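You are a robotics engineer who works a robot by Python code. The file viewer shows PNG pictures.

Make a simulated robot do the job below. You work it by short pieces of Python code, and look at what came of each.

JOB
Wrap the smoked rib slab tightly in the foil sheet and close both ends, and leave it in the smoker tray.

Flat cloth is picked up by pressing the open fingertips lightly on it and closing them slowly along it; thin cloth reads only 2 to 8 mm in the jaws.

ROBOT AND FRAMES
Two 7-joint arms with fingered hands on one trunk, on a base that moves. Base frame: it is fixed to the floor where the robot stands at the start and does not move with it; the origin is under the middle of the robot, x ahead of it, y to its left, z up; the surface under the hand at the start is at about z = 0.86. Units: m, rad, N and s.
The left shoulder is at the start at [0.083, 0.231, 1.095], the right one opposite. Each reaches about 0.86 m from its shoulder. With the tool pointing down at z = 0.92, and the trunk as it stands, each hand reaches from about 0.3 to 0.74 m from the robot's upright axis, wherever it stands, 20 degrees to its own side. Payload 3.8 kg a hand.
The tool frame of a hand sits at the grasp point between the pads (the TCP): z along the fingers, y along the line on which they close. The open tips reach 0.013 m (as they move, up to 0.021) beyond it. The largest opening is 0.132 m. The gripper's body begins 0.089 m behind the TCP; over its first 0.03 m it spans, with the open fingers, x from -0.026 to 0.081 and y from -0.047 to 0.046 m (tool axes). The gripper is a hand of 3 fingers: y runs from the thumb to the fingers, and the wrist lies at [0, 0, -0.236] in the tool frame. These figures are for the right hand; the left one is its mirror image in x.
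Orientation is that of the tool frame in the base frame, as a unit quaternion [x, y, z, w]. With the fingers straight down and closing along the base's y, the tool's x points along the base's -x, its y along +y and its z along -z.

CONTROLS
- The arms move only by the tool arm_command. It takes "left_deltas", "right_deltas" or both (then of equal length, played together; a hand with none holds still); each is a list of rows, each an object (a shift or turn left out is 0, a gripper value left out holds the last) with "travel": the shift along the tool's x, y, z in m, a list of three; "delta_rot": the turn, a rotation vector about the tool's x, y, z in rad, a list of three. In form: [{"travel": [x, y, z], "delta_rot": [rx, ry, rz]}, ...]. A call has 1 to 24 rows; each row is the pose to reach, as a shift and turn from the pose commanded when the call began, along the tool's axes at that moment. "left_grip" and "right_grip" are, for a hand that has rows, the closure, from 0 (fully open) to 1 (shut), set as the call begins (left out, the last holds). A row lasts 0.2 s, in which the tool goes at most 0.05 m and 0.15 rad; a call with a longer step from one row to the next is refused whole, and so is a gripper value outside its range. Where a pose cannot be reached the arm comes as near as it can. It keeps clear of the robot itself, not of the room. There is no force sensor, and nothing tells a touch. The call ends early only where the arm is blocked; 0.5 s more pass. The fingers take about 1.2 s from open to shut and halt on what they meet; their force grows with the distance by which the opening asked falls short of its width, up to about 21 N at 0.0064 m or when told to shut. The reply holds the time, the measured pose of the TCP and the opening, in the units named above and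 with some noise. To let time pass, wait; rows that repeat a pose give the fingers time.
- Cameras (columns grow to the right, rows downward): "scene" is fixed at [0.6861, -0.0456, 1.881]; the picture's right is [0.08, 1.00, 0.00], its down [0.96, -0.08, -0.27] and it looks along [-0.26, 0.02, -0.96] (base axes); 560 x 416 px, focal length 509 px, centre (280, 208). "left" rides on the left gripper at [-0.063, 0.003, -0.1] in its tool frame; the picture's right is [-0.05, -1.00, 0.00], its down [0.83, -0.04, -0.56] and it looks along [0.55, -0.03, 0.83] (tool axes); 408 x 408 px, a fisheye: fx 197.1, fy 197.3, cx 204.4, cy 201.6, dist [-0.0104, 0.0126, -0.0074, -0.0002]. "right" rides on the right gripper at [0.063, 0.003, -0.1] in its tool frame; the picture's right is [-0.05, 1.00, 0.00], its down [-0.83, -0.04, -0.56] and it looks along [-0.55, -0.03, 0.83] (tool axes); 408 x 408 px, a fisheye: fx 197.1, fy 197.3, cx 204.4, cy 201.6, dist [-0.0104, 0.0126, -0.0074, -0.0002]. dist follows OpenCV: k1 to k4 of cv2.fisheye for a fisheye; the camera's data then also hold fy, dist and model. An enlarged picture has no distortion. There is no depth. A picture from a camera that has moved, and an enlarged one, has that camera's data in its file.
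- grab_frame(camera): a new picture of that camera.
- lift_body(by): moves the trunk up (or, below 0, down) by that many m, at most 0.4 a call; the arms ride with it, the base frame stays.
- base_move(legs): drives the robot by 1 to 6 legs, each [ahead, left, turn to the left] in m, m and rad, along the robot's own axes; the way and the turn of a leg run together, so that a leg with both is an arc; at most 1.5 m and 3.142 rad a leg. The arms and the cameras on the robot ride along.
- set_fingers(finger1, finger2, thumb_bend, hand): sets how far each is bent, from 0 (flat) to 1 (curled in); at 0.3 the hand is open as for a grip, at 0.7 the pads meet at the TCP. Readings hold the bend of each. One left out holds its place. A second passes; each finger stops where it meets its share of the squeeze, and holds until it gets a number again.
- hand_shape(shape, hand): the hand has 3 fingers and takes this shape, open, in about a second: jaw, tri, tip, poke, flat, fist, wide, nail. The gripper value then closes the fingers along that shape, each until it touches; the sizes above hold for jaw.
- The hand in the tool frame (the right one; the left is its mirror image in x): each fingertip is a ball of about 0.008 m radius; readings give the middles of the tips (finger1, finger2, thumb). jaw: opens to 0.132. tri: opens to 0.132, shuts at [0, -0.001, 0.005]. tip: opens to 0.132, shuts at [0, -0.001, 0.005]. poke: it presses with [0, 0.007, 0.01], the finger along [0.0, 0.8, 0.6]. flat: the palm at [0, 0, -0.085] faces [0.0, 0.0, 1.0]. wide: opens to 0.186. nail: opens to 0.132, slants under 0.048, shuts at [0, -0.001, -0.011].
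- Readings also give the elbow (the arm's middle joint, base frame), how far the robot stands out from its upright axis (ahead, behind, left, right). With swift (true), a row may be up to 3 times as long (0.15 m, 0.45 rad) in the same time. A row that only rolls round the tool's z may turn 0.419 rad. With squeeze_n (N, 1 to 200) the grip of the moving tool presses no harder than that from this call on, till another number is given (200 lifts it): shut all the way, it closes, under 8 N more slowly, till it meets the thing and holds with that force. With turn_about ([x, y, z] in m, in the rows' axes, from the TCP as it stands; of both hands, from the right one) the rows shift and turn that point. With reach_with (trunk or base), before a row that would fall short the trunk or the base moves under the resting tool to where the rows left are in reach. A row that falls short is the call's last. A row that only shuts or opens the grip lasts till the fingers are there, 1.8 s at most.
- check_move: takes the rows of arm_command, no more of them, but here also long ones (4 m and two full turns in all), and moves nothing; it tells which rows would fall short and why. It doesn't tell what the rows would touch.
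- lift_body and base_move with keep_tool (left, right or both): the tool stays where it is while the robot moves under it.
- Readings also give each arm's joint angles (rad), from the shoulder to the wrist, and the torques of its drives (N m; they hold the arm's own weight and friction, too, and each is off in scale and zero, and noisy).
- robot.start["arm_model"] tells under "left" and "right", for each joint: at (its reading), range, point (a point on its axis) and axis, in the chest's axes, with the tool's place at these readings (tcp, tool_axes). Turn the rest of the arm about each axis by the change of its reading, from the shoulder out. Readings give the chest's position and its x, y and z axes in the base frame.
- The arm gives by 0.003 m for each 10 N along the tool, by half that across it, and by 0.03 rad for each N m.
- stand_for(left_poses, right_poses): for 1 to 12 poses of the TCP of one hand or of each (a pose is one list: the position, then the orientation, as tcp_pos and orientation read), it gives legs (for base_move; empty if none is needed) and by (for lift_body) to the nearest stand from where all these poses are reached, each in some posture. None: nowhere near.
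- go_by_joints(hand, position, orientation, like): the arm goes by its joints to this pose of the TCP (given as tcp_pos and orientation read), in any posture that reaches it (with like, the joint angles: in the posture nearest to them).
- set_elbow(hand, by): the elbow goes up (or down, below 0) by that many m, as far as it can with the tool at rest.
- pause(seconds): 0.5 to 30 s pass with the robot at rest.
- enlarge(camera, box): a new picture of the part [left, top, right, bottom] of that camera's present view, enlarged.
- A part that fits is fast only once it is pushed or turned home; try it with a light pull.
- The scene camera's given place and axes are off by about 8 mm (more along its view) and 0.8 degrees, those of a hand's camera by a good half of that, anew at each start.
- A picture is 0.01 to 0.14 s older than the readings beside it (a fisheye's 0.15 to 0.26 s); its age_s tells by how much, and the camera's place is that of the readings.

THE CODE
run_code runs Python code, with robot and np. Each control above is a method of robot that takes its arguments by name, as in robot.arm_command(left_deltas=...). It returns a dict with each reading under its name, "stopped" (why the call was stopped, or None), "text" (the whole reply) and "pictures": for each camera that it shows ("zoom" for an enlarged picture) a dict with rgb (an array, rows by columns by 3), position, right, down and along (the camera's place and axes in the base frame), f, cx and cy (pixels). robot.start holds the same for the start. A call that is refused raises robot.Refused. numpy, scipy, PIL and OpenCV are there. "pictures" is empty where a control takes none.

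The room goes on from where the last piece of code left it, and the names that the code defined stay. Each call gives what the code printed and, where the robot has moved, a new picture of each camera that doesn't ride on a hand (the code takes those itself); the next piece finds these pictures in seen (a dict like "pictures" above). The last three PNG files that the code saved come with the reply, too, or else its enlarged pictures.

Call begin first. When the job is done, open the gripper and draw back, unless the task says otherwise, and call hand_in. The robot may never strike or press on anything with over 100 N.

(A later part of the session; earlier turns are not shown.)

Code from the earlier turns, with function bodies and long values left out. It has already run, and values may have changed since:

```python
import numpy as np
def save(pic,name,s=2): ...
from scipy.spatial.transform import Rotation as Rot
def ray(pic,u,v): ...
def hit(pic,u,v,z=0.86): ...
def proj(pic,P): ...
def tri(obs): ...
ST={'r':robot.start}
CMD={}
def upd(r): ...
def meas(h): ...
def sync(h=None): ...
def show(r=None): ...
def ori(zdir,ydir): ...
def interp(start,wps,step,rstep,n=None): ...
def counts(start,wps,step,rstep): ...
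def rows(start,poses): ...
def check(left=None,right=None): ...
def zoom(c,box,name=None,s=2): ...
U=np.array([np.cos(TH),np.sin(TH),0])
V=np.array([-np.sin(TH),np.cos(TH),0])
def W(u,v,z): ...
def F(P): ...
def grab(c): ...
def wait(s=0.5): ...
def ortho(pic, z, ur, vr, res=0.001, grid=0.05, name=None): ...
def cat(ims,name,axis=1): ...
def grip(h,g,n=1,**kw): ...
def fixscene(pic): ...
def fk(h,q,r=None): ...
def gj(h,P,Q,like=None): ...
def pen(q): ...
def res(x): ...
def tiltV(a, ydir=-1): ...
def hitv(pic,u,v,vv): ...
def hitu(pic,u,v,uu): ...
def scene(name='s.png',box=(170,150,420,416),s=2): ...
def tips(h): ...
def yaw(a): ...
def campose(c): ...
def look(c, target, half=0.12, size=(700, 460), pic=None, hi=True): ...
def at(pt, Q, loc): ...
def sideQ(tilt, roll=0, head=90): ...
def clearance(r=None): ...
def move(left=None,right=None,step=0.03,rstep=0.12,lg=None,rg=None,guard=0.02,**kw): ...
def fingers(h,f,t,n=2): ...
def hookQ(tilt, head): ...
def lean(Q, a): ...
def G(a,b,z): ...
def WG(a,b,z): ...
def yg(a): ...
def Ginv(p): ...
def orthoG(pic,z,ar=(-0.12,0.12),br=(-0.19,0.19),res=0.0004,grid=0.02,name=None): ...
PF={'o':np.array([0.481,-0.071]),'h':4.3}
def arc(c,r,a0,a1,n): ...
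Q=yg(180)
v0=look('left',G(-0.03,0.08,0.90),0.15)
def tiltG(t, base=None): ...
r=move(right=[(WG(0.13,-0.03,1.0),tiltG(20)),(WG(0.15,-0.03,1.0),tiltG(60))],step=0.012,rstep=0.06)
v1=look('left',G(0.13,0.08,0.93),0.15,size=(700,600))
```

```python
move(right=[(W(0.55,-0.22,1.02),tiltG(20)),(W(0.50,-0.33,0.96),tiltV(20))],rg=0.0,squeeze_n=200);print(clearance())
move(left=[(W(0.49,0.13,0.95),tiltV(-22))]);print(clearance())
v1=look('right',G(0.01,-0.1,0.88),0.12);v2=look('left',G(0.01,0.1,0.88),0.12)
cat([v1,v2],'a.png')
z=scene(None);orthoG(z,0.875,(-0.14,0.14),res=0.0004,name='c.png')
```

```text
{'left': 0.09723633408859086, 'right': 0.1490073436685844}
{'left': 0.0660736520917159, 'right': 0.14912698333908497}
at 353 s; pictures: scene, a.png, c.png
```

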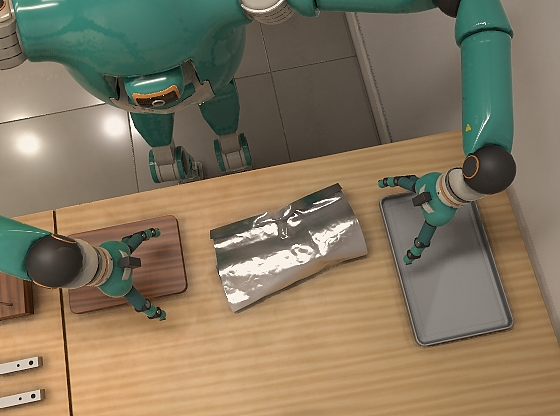

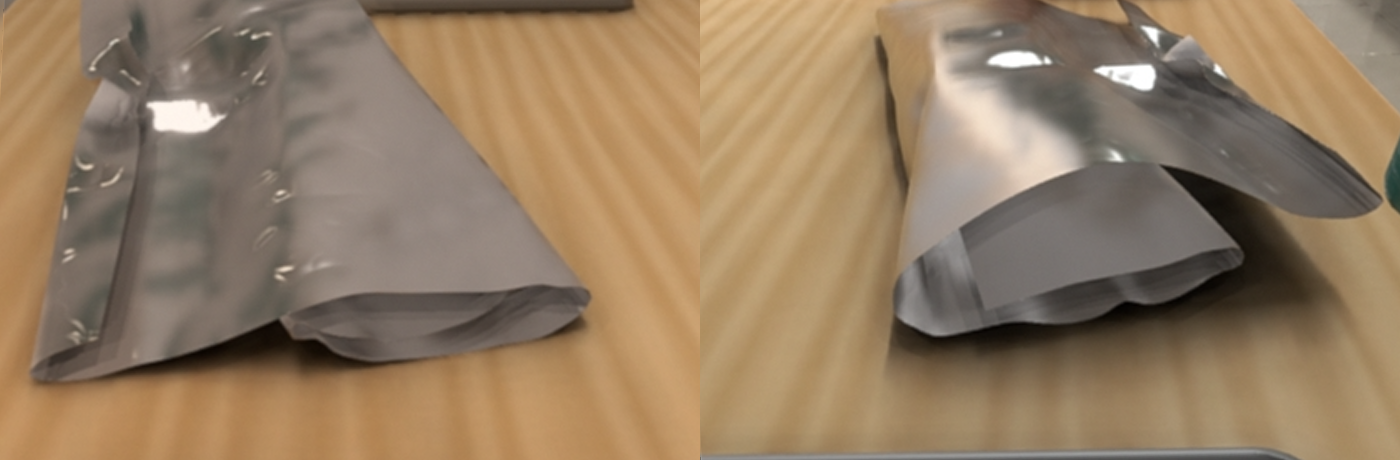

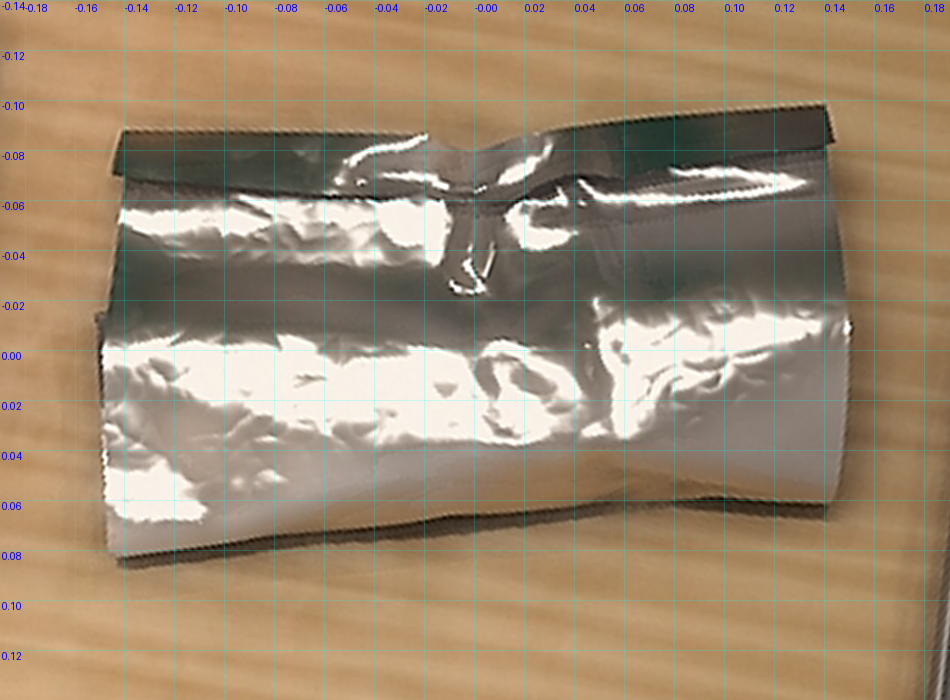

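```python
PF={'o':np.array(G(0.023,-0.003,0)[:2]),'h':PF['h']+3.5};print(PF)
Q=yg(94)
move(left=[(W(0.47,0.06,0.99),yaw(150)),(WG(-0.075,0,0.95),Q)],lg=0.0);print(clearance())
move(left=[(WG(-0.075,0,0.885),Q)],step=0.008)
r=move(left=[(WG(-0.075,0,0.8705),Q)],step=0.003);print(Ginv(tips('left')))
v1=look('right',G(-0.02,-0.1,0.88),0.12)
r=move(left=[(WG(-0.095,0,0.8705),Q)],step=0.002);print(Ginv(tips('left')))
v2=look('right',G(-0.02,-0.1,0.88),0.12)
cat([v1,v2],'a.png');save(grab('left'),'b.png')
z=scene(None);orthoG(z,0.875,(-0.14,0.14),res=0.0004,name='c.png')
```

```text
{'o': array([ 0.5084, -0.0753]), 'h': np.float64(11.281040882297473)}
{'left': 0.146211972313179, 'right': 0.15199201315203528}
[[-0.0695  0.0726  0.8672]
 [-0.0938  0.0715  0.867 ]
 [-0.0707 -0.0768  0.8678]]
[[-0.0876  0.0728  0.8682]
 [-0.1119  0.0711  0.8687]
 [-0.0888 -0.0766  0.8685]]
at 364 s; pictures: scene, a.png, b.png, c.png
```

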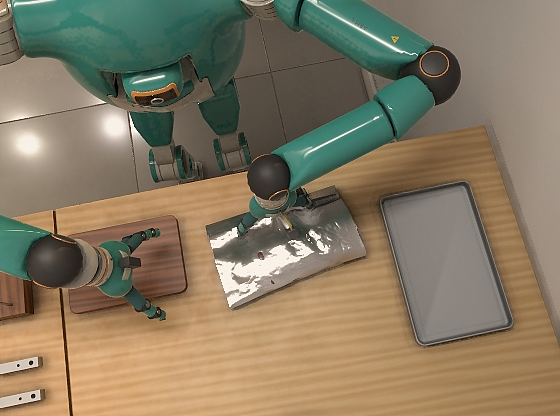

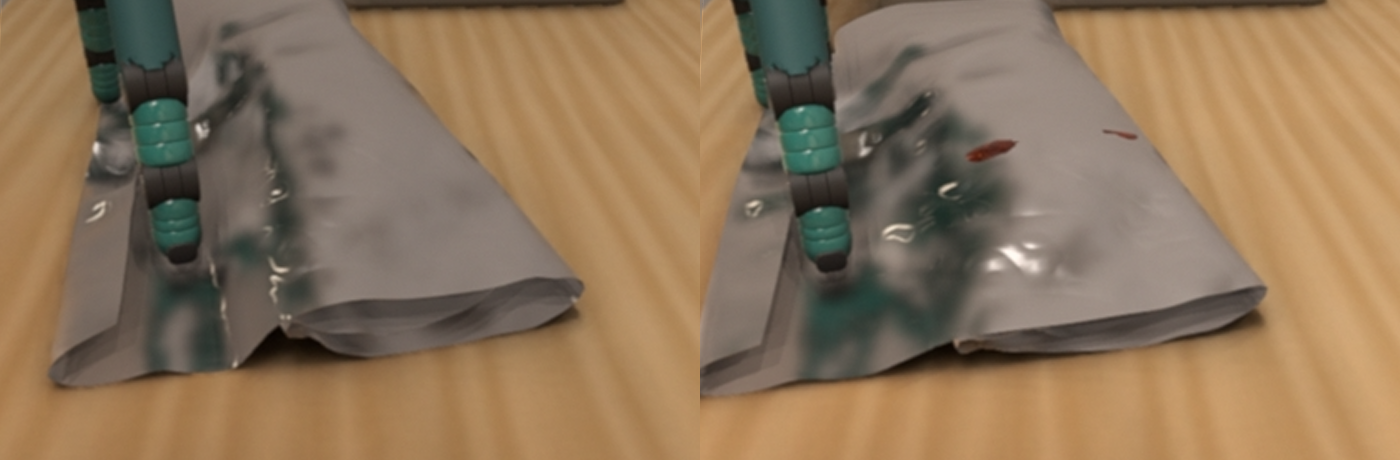

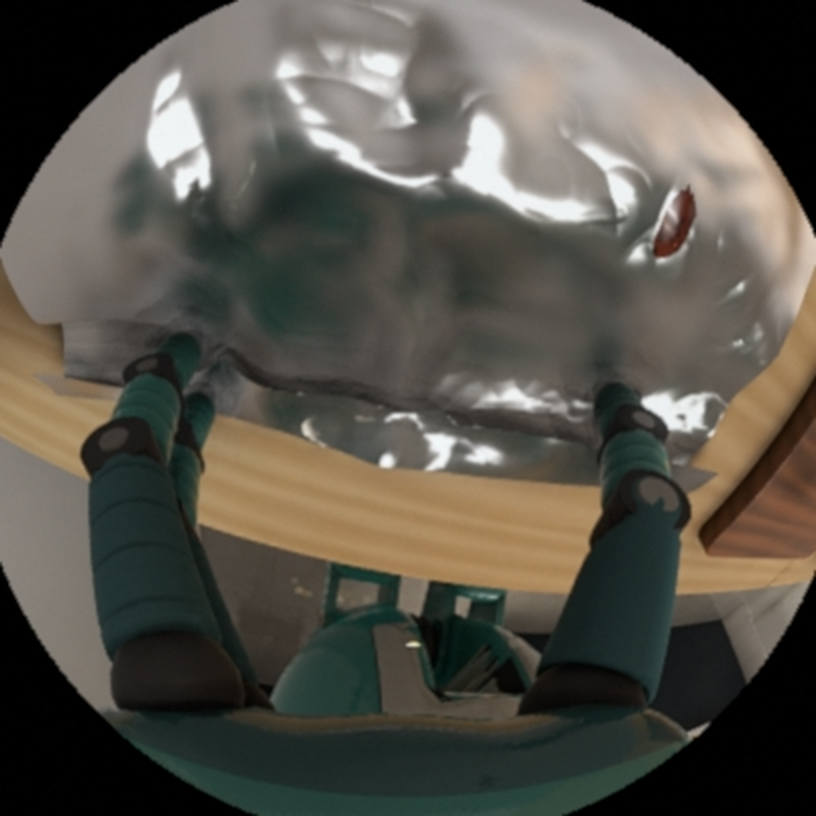

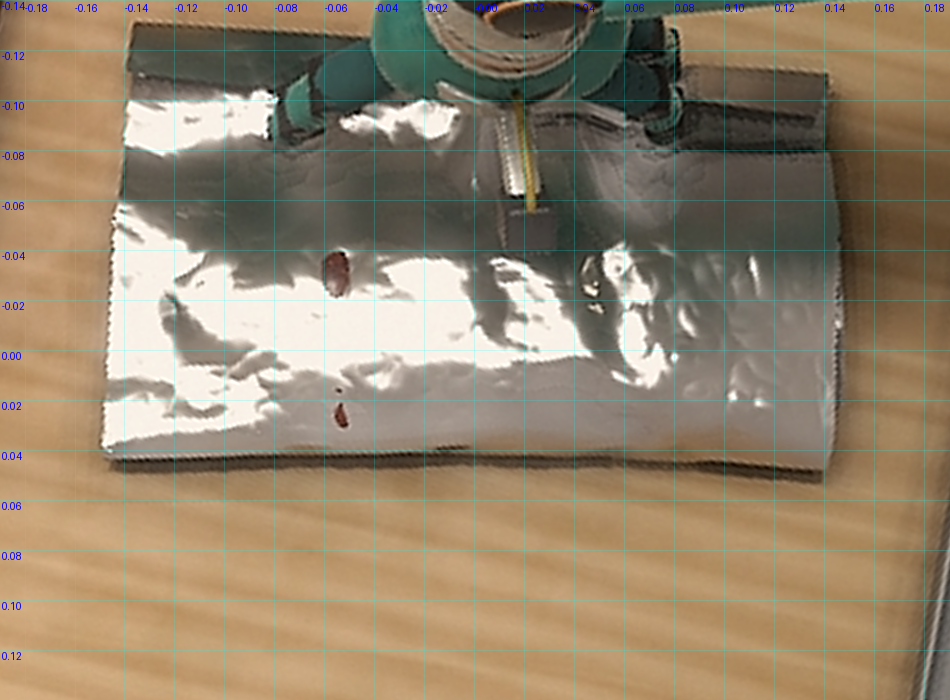

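```python
r=move(left=[(WG(-0.103,0,0.8705),yg(100))],step=0.0015,rstep=0.02);print(Ginv(tips('left')))
move(left=[(WG(-0.103,0,0.92),yg(100)),(W(0.45,0.06,0.99),yaw(150)),(W(0.47,0.13,0.95),tiltV(-22))],step=0.02);print(clearance())
v1=look('right',G(-0.02,-0.1,0.88),0.12);v2=look('left',G(-0.02,0.1,0.88),0.12)
cat([v1,v2],'a.png')
z=scene(None);orthoG(z,0.875,(-0.16,0.1),res=0.0004,name='c.png')
```

```text
[[-0.1026  0.0735  0.8683]
 [-0.1266  0.0694  0.8686]
 [-0.0892 -0.0753  0.8684]]
{'left': 0.06255694078629664, 'right': 0.15071448603554513}
at 372 s; pictures: scene, a.png, c.png
```

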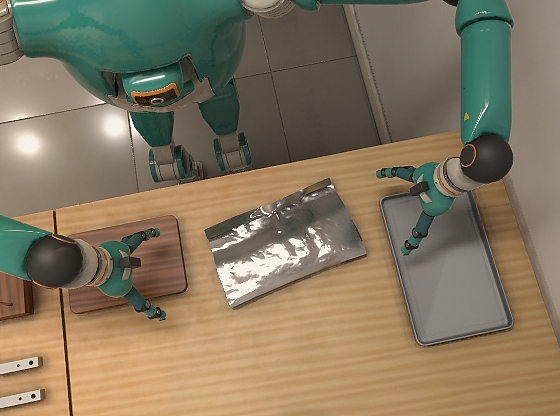

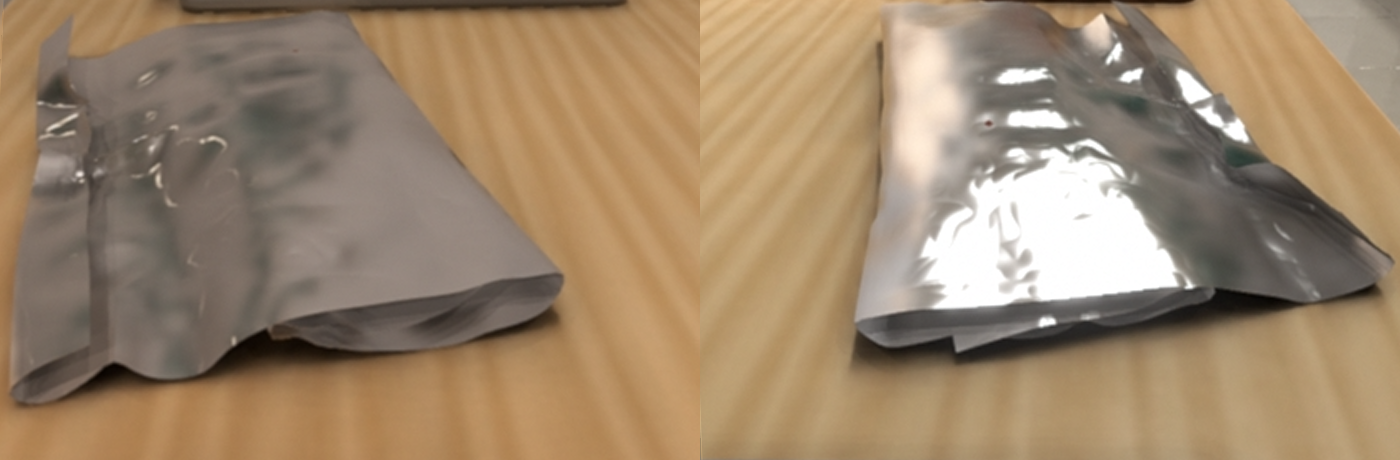

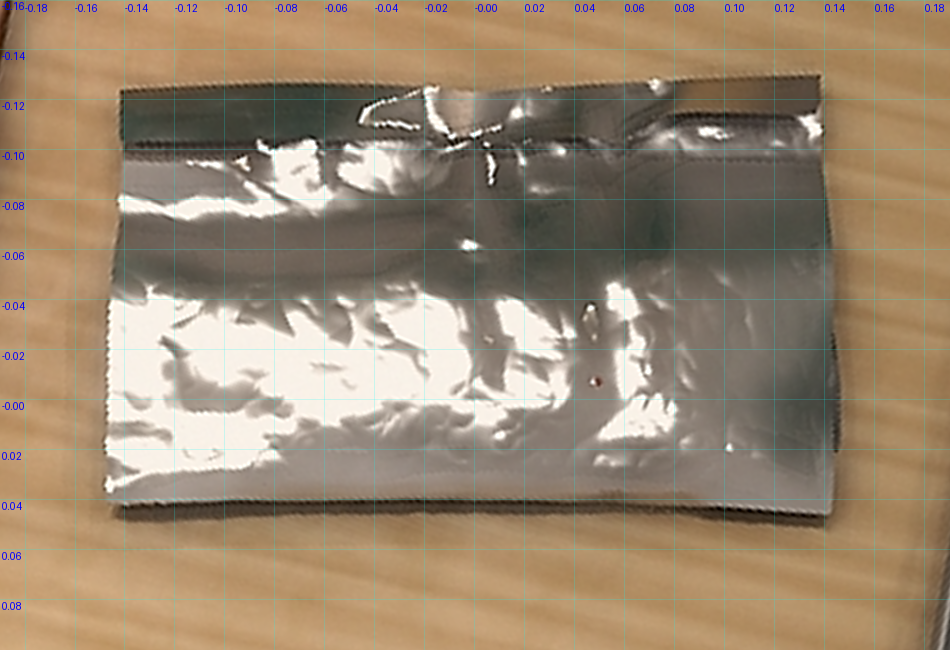

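```python
Q=yg(180)
move(right=[(W(0.50,-0.22,1.0),yaw(180)),(WG(0.002,0.006,0.94),Q)],rg=0.13);print(clearance())
move(right=[(WG(0.002,0.006,0.905),Q)],step=0.01)
r=move(right=[(WG(0.002,0.006,0.8765),Q)],step=0.003);print(Ginv(tips('right')),r['right_joint torques'])
r=move(right=[(WG(-0.003,0.006,0.8745),Q)]*6,rg=1.0,squeeze_n=200);print(Ginv(tips('right')),r['right_grip_width'])
v0=look('left',G(-0.02,0.03,0.88),0.11)
r=move(right=[(WG(-0.003,0.006,0.892),Q)],step=0.004);print(r['right_grip_width'],np.array(r['right_fingertips']))
a0=grab('right')
for i in range(3):
    r=wait(2.5);print(r['right_grip_width'],np.array(r['right_fingertips']).ravel())
v1=look('left',G(-0.02,0.03,0.89),0.11);a1=grab('right')
cat([v0,v1],'a.png');cat([a0,a1],'b.png')
```

```text
{'left': 0.06317433471817574, 'right': 0.22627594008680668}
[[-0.0634 -0.0075  0.8704]
 [-0.0628  0.0172  0.8712]
 [ 0.0694  0.0049  0.8726]] [16.07, 8.87, 2.89, -2.34, -0.11, -0.01, -0.07]
[[-0.0474 -0.0073  0.8709]
 [-0.0479  0.017   0.8702]
 [ 0.0513  0.0053  0.8716]] 0.0804
0.0779 [[ 0.0118  0.0463  0.0056]
 [-0.0111  0.0484  0.005 ]
 [-0.0004 -0.0497  0.0047]]
0.0778 [ 0.0118  0.0463  0.0056 -0.0111  0.0484  0.005  -0.0004 -0.0497  0.0047]
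0.0778 [ 0.0118  0.0463  0.0056 -0.0111  0.0484  0.005  -0.0004 -0.0497  0.0047]
0.0778 [ 0.0118  0.0463  0.0056 -0.0111  0.0484  0.005  -0.0008 -0.0508  0.0036]
at 394 s; pictures: scene, a.png, b.png
```

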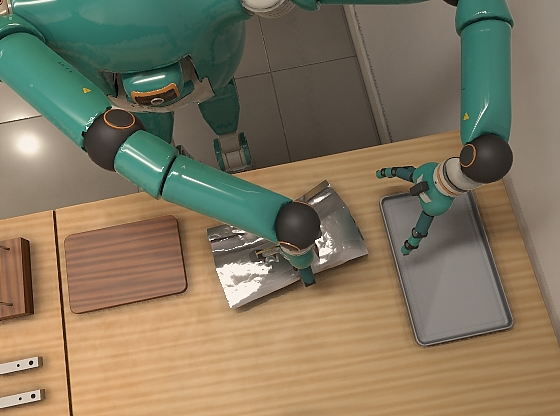

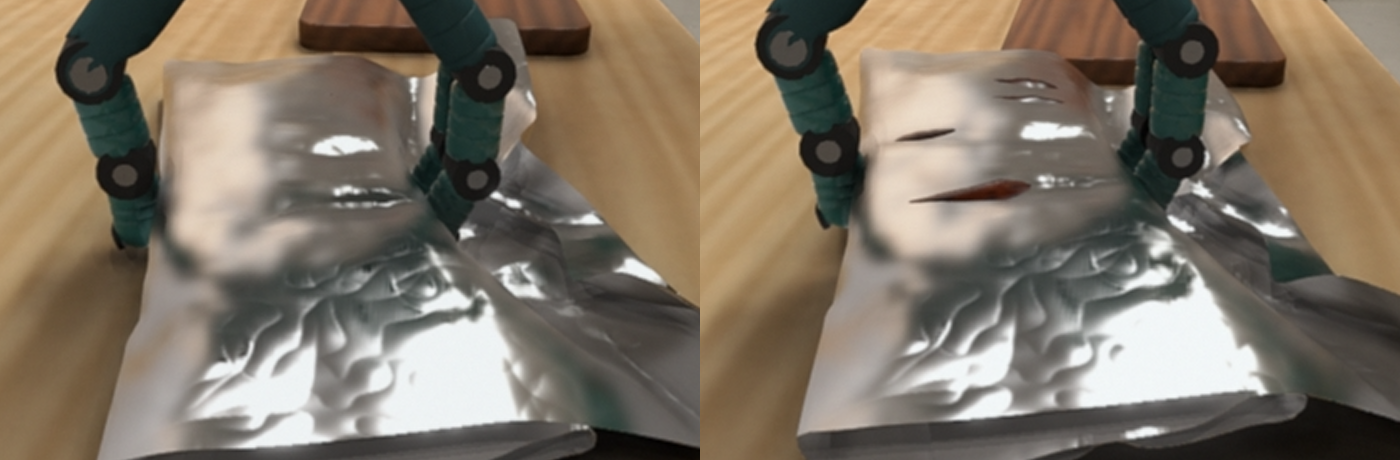

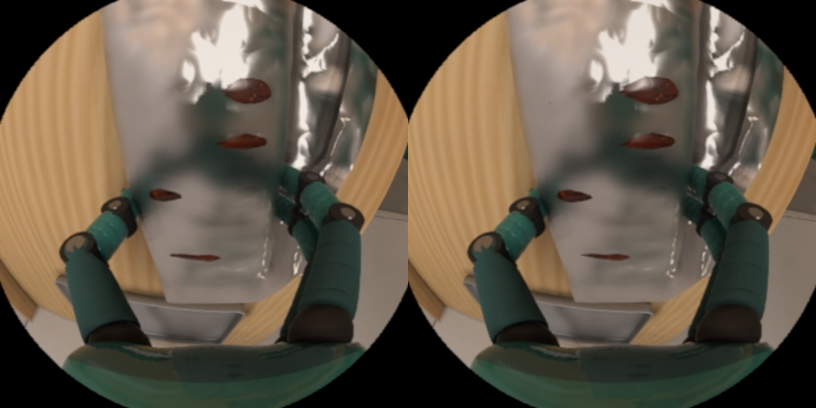

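```python
PF={'o':np.array([0.52,-0.085]),'h':0.0}
def held(): 
    w=ST['r']['right_grip_width']
    if w<0.065: raise RuntimeError('lost %s'%w)
    return w
move(left=[(W(0.54,0.14,0.95),tiltV(-25))])
move(right=[(W(0.58,-0.085,0.895),yaw(180))],step=0.008,rstep=0.04);print(held())
move(right=[(W(0.59,-0.085,0.93),tiltG(20))],step=0.006,rstep=0.05);print(held(),clearance())
v0=look('left',(0.55,0.0,0.91),0.13)
move(right=[(W(0.60,-0.085,0.965),tiltG(45))],step=0.006,rstep=0.05);print(held(),clearance(),tips('right'))
v1=look('left',(0.55,0.0,0.91),0.13)
cat([v0,v1],'a.png');save(grab('right'),'b.png')
```

```text
0.0779
0.0779 {'left': 0.08903675090494675, 'right': 0.22462116538365878}
0.0779 {'left': 0.08753998392372297, 'right': 0.2610884215794621} [[ 0.5156 -0.0902  0.9272]
 [ 0.5117 -0.0668  0.9258]
 [ 0.582  -0.0681  0.996 ]]
at 409 s; pictures: scene, a.png, b.png
```

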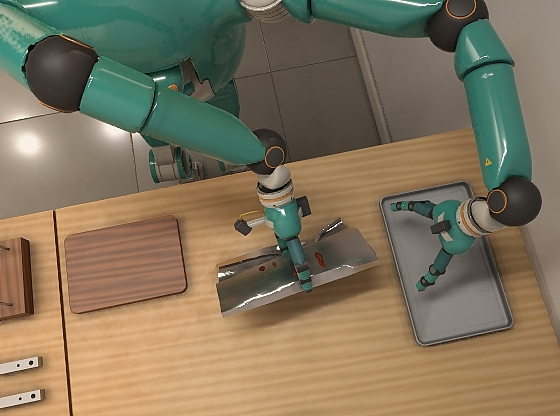

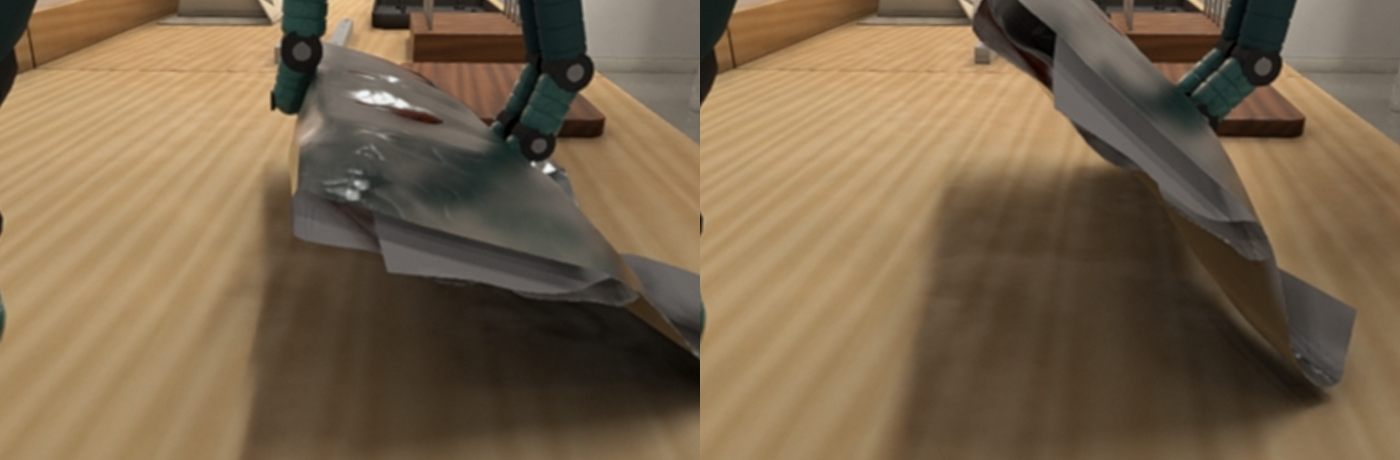

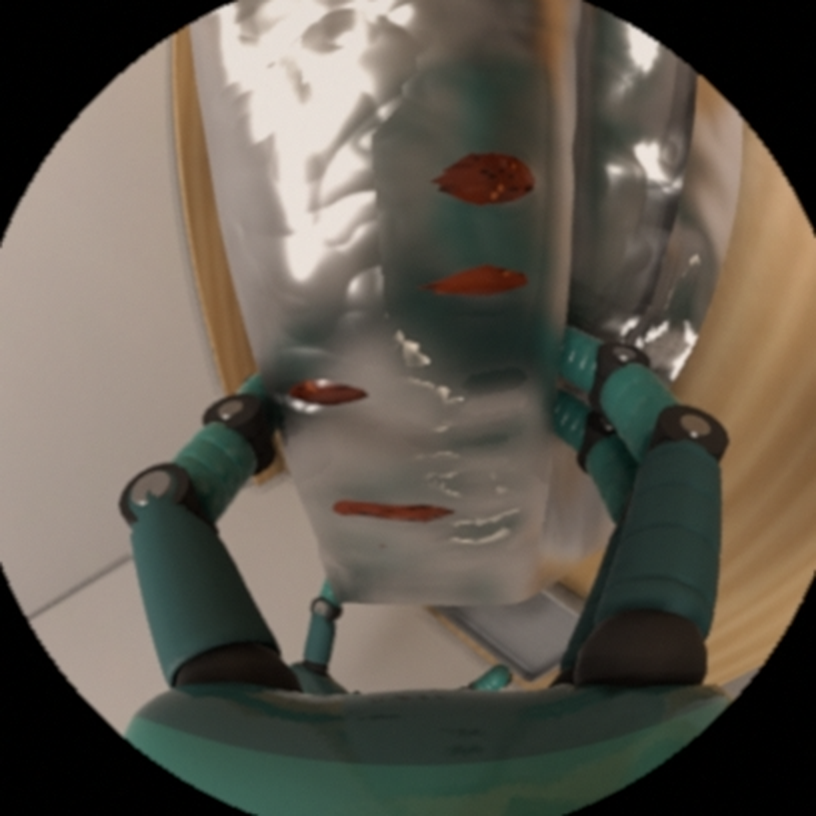

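```python
show();print(F(CMD['right'][0]),F(meas('right')[0]));print(ST['r']['text'])
```

```text
t 408.0 stopped None
left [0.5194 0.1976 0.9497] err [-0.002  -0.0008 -0.0003] z [ 0.044  -0.4221 -0.9055] y [-0.994  -0.1094  0.0027] w 0.132 elb [0.2122, 0.2673, 1.1759]
right [ 0.5486 -0.0132  0.9634] err [-0.0571  0.0054 -0.0016] z [ 0.6809  0.18   -0.71  ] y [-0.687  -0.1792 -0.7042] w 0.0779 elb [0.3302, -0.2962, 1.3017]
base [0.0313, -0.2715, 0.108] out [0.619, 0.28, 0.585, 0.312] chest [0.0586, -0.2673, 1.1227]
[ 0.6   -0.085  0.965] [ 0.5438 -0.0733  0.9634]
t: 408.0
left_tcp_pos: [0.5194, 0.1976, 0.9497]
left_orientation: [0.727, -0.651, 0.161, 0.146]
left_grip_width: 0.132
left_shape: jaw
left_bend: [0.3, 0.3, 0.3]
left_fingertips: [[-0.0124, 0.0742, 0.0053], [0.0119, 0.0743, 0.0047], [-0.0005, -0.0764, 0.0039]]
left_joint angles: [1.62, 1.522, -1.271, 1.237, -0.955, 1.487, 0.072]
left_joint torques: [11.71, 7.1, 5.88, -0.89, 0.35, -0.2, -0.02]
left_elbow: [0.2122, 0.2673, 1.1759]
right_tcp_pos: [0.5486, -0.0132, 0.9634]
right_orientation: [0.732, -0.565, 0.232, -0.302]
right_grip_width: 0.0779
right_shape: jaw
right_bend: [0.47, 0.46, 0.47]
right_fingertips: [[0.0126, 0.0471, 0.0043], [-0.0111, 0.0484, 0.005], [0.0004, -0.0503, 0.004]]
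right_joint angles: [2.669, 0.058, -2.11, 1.412, -1.613, 0.822, 1.876]
right_joint torques: [14.93, 14.47, 3.15, -5.19, -0.71, 0.29, -0.2]
right_elbow: [0.3302, -0.2962, 1.3017]
right joints allow a turn about the tool's z of: [1.745, -4.887]
trunk travel left (down, up): [-0.422, 0.059]
robot x, y, heading: [0.0313, -0.2715, 0.108]
stands out: [0.619, 0.28, 0.585, 0.312]
chest position: [0.0586, -0.2673, 1.1227]
chest axes: [[0.9286, 0.0993, -0.3575], [-0.1064, 0.9943, -0.0001], [0.3555, 0.0381, 0.9339]]
at 409 s; pictures: none, as the robot has not moved
```

```python
sync('right')
_move=move
def move(left=None,right=None,tol=0.008,**kw):
    r=_move(left=left,right=right,**kw)
    for h,w in (('left',left),('right',right)):
        if w is None: continue
        P,Qm=meas(h);e=np.linalg.norm(P-CMD[h][0]);er=(Qm.inv()*CMD[h][1]).magnitude()
        if e>tol or er>0.06:
            print(h,'off by',F(P-CMD[h][0]),er,r['text'].splitlines()[-2:]);sync(h);raise RuntimeError('short')
    return r
_ac=robot.arm_command
print(check(right=[(W(0.59,-0.085,0.985),tiltG(72)),(W(0.56,-0.085,0.95),tiltG(65)),(W(0.53,-0.085,0.92),tiltG(40)),(W(0.50,-0.085,0.88),tiltG(0))]))
move(right=[(W(0.575,-0.085,0.985),tiltG(55)),(W(0.59,-0.085,0.992),tiltG(72))],step=0.006,rstep=0.05);print(held(),clearance(),tips('right'))
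v1=look('left',(0.57,0.0,0.92),0.13,size=(700,600));save(v1,'a.png',1);save(grab('right'),'b.png')
```

```text
every row is in reach
right fingertips at the last pose, as now bent (base frame): [[0.461, -0.046, 0.874], [0.457, -0.022, 0.874], [0.556, -0.023, 0.876]]
0.0779 {'left': 0.08748522053918995, 'right': 0.2571316580429013} [[ 0.5814 -0.0963  0.946 ]
 [ 0.5818 -0.0726  0.9446]
 [ 0.611  -0.0844  1.0389]]
at 412 s; pictures: scene, a.png, b.png
```

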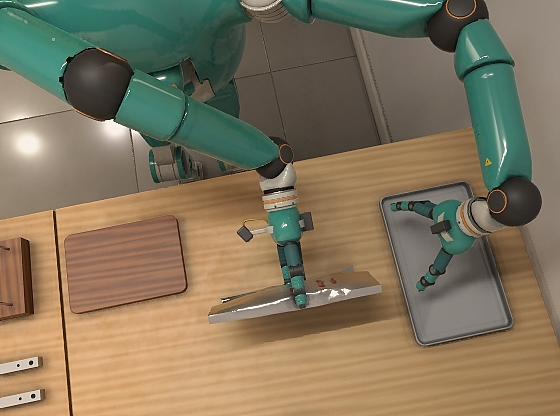

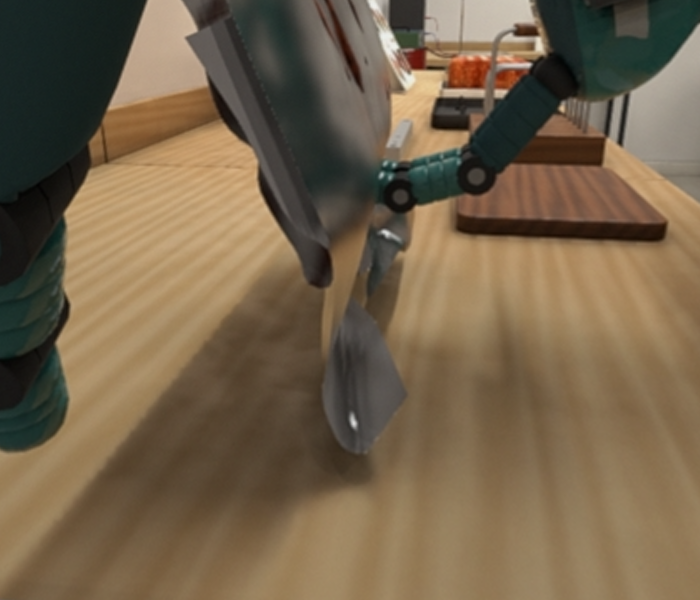

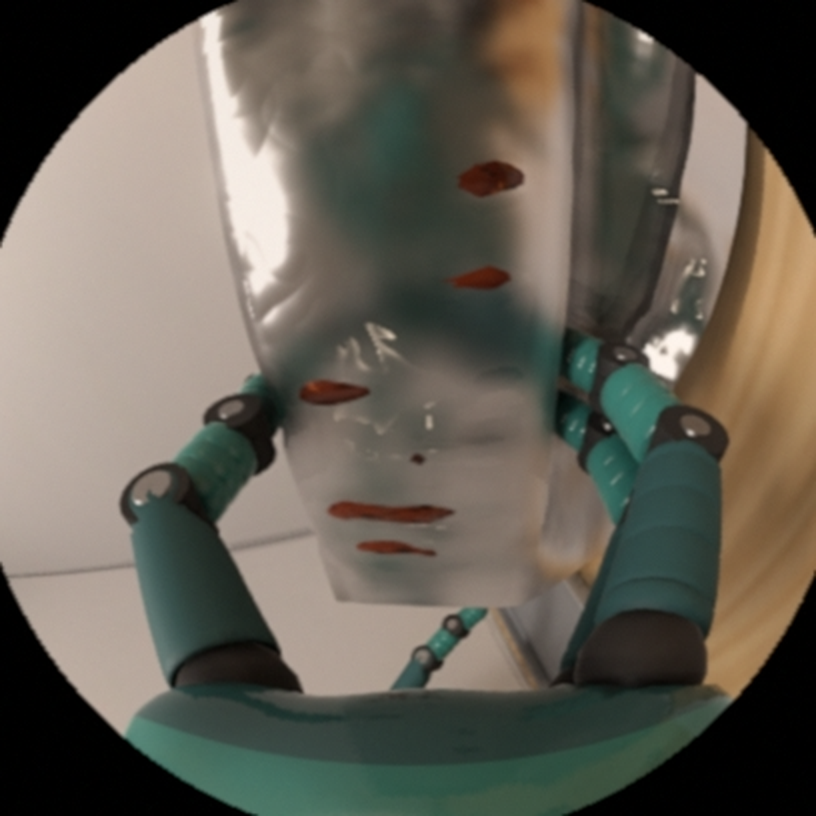

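```python
move(right=[(W(0.63,-0.085,0.992),tiltG(76))],step=0.008,rstep=0.05)
move(right=[(W(0.625,-0.085,0.982),tiltG(76)),(W(0.60,-0.085,0.970),tiltG(76))],step=0.004,rstep=0.05);print(held(),clearance(),tips('right'))
v0=look('left',(0.60,0.0,0.90),0.13)
move(right=[(W(0.575,-0.085,0.947),tiltG(72))],step=0.004,rstep=0.05);print(held(),clearance(),tips('right'))
v1=look('left',(0.59,0.0,0.90),0.13);cat([v0,v1],'a.png');save(grab('right'),'b.png');scene()
```

```text
0.078 {'left': 0.08643104852437128, 'right': 0.23760990787494768} [[ 0.593  -0.098   0.9222]
 [ 0.593  -0.0736  0.9202]
 [ 0.6161 -0.0858  1.0169]]
0.078 {'left': 0.08653162903027131, 'right': 0.2375063684611638} [[ 0.5647 -0.0965  0.9009]
 [ 0.5645 -0.0721  0.8989]
 [ 0.5939 -0.0843  0.9938]]
at 419 s; pictures: scene, a.png, b.png, s.png
```

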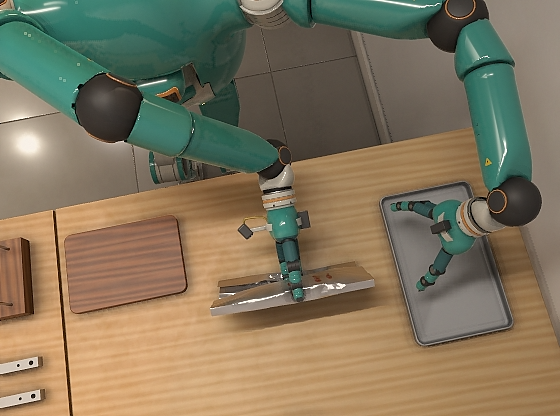

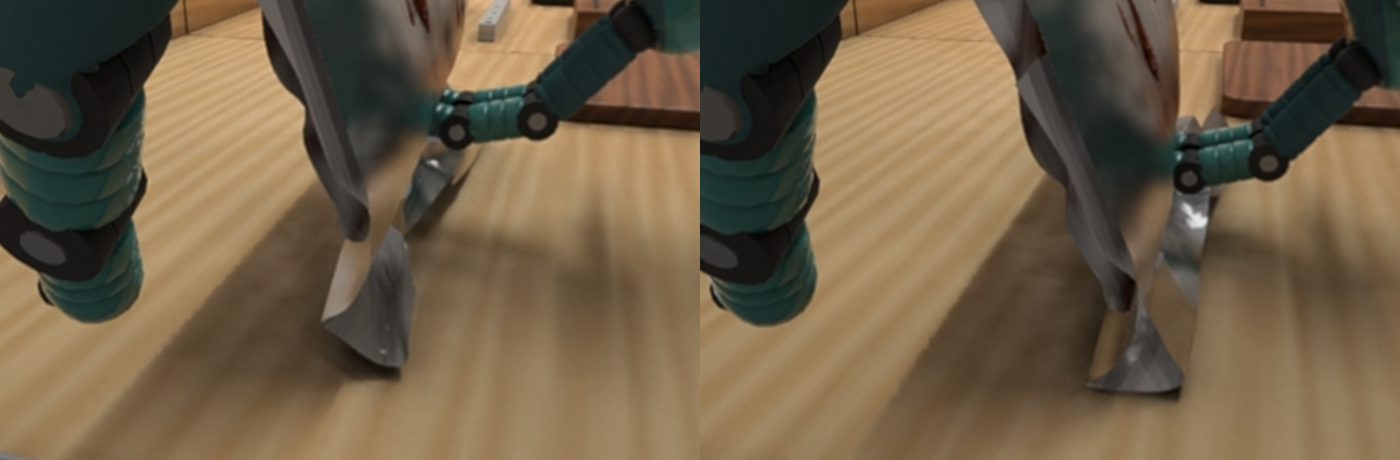

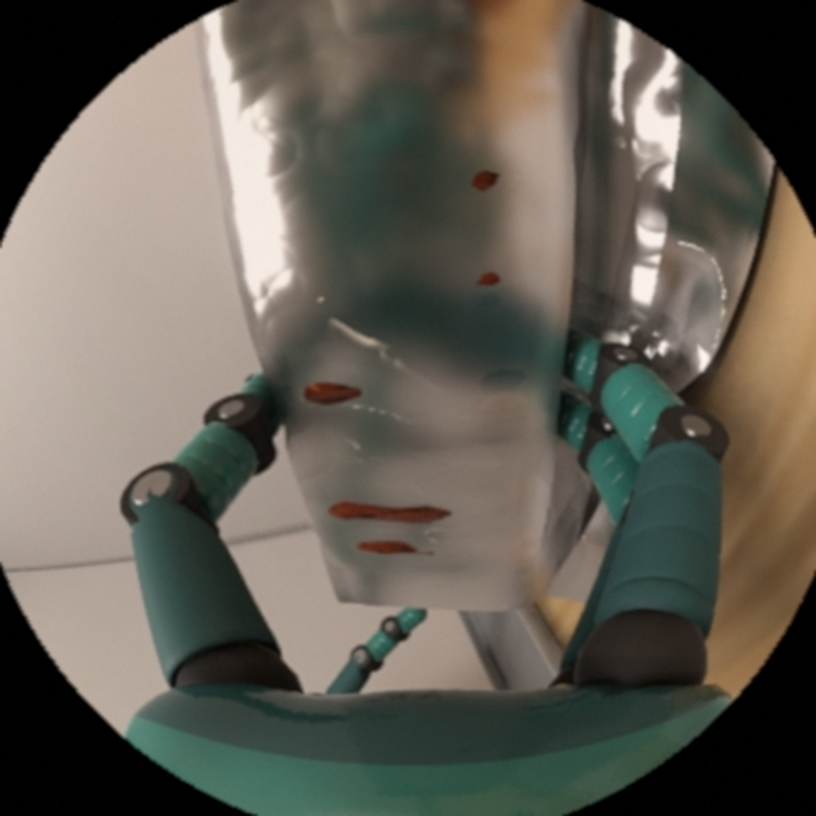

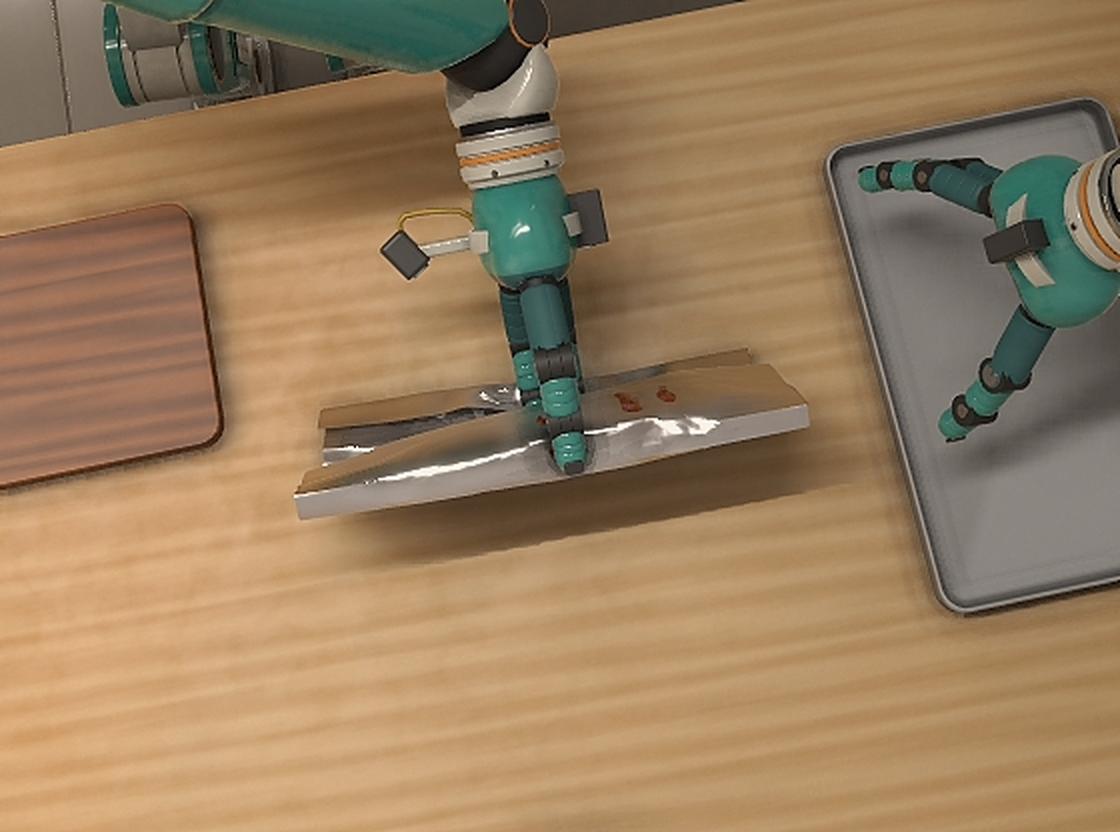

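```python
move(right=[(W(0.555,-0.085,0.928),tiltG(58))],step=0.004,rstep=0.04);print(held(),clearance(),tips('right'))
v0=look('left',(0.55,0.03,0.885),0.11)
move(right=[(W(0.535,-0.085,0.907),tiltG(35))],step=0.004,rstep=0.04);print(held(),clearance(),tips('right'))
v1=look('left',(0.53,0.03,0.885),0.11);cat([v0,v1],'a.png');save(grab('right'),'b.png');scene()
```

```text
0.078 {'left': 0.0866310251258168, 'right': 0.23055355318582932} [[ 0.5347 -0.0969  0.8841]
 [ 0.534  -0.0725  0.8823]
 [ 0.5858 -0.0851  0.967 ]]
0.0783 {'left': 0.08662005169470771, 'right': 0.2089211467116882} [[ 0.4977 -0.0967  0.8752]
 [ 0.4963 -0.0723  0.8737]
 [ 0.5774 -0.0847  0.9312]]
at 425 s; pictures: scene, a.png, b.png, s.png
```

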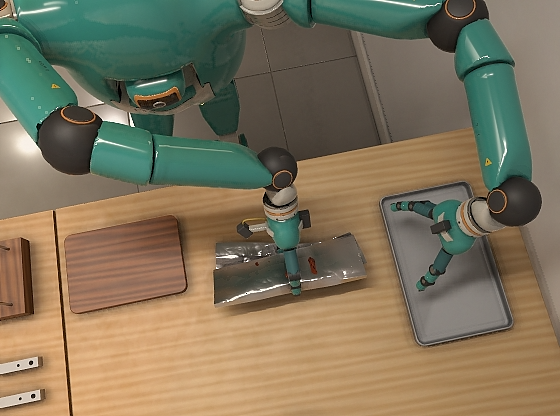

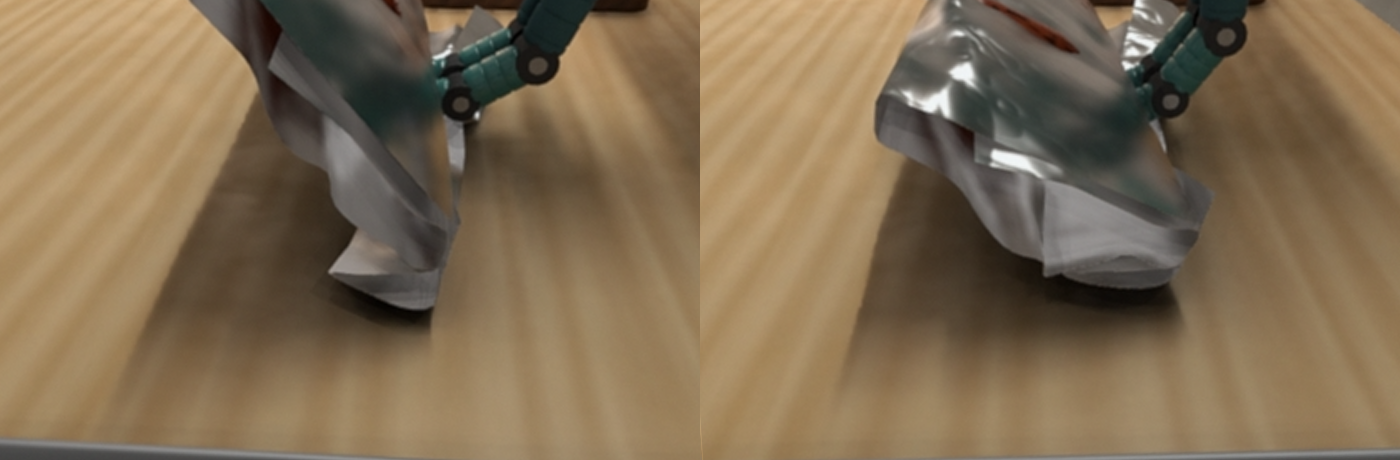

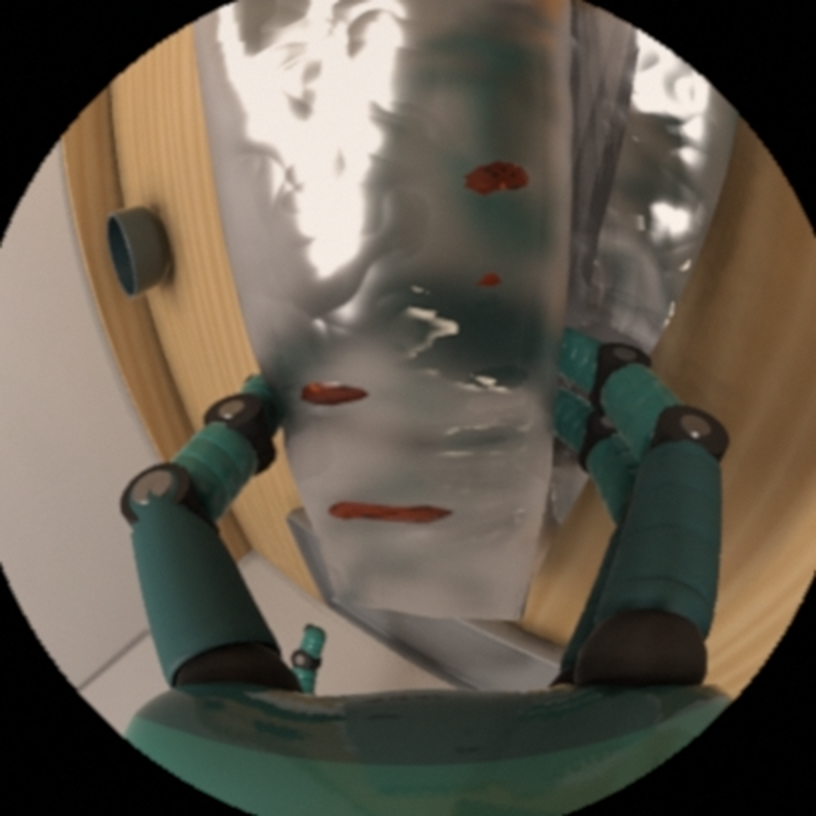

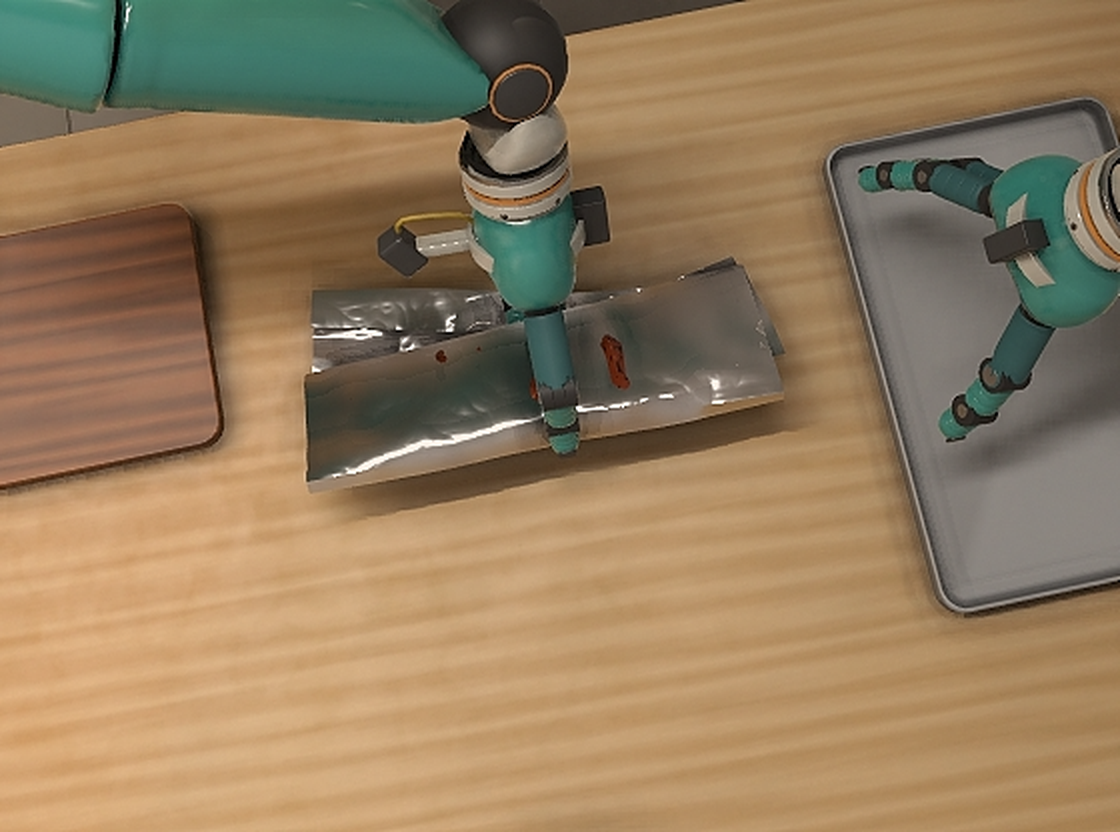

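```python
print(check(right=[(W(0.58,-0.085,0.995),tiltG(76)),(W(0.60,-0.385,0.995),tiltG(76)),(W(0.49,-0.385,0.95),tiltG(70)),(W(0.46,-0.385,0.895),tiltG(0))]))
move(right=[(W(0.55,-0.085,0.94),tiltG(58)),(W(0.58,-0.085,0.995),tiltG(78))],step=0.006,rstep=0.05);print(held())
move(right=[(W(0.60,-0.20,0.995),tiltG(78)),(W(0.60,-0.385,0.995),tiltG(78))],step=0.012);print(held(),clearance(),tips('right'))
move(left=[(W(0.55,-0.08,0.93),tiltV(-35))]);print(clearance())
v1=look('left',(0.56,-0.3,0.91),0.13,size=(700,600));save(v1,'a.png',1);save(grab('right'),'b.png');scene(box=(40,170,300,400))
```

```text
every row is in reach
right fingertips at the last pose, as now bent (base frame): [[0.453, -0.348, 0.889], [0.449, -0.325, 0.889], [0.549, -0.326, 0.89]]
0.0781
0.0781 {'left': 0.08675740955016764, 'right': 0.11594947408291216} [[ 0.5935 -0.3976  0.9473]
 [ 0.5934 -0.3732  0.9453]
 [ 0.613  -0.3856  1.0427]]
{'left': 0.12174347767166352, 'right': 0.117873153974476}
at 439 s; pictures: scene, a.png, b.png, s.png
```

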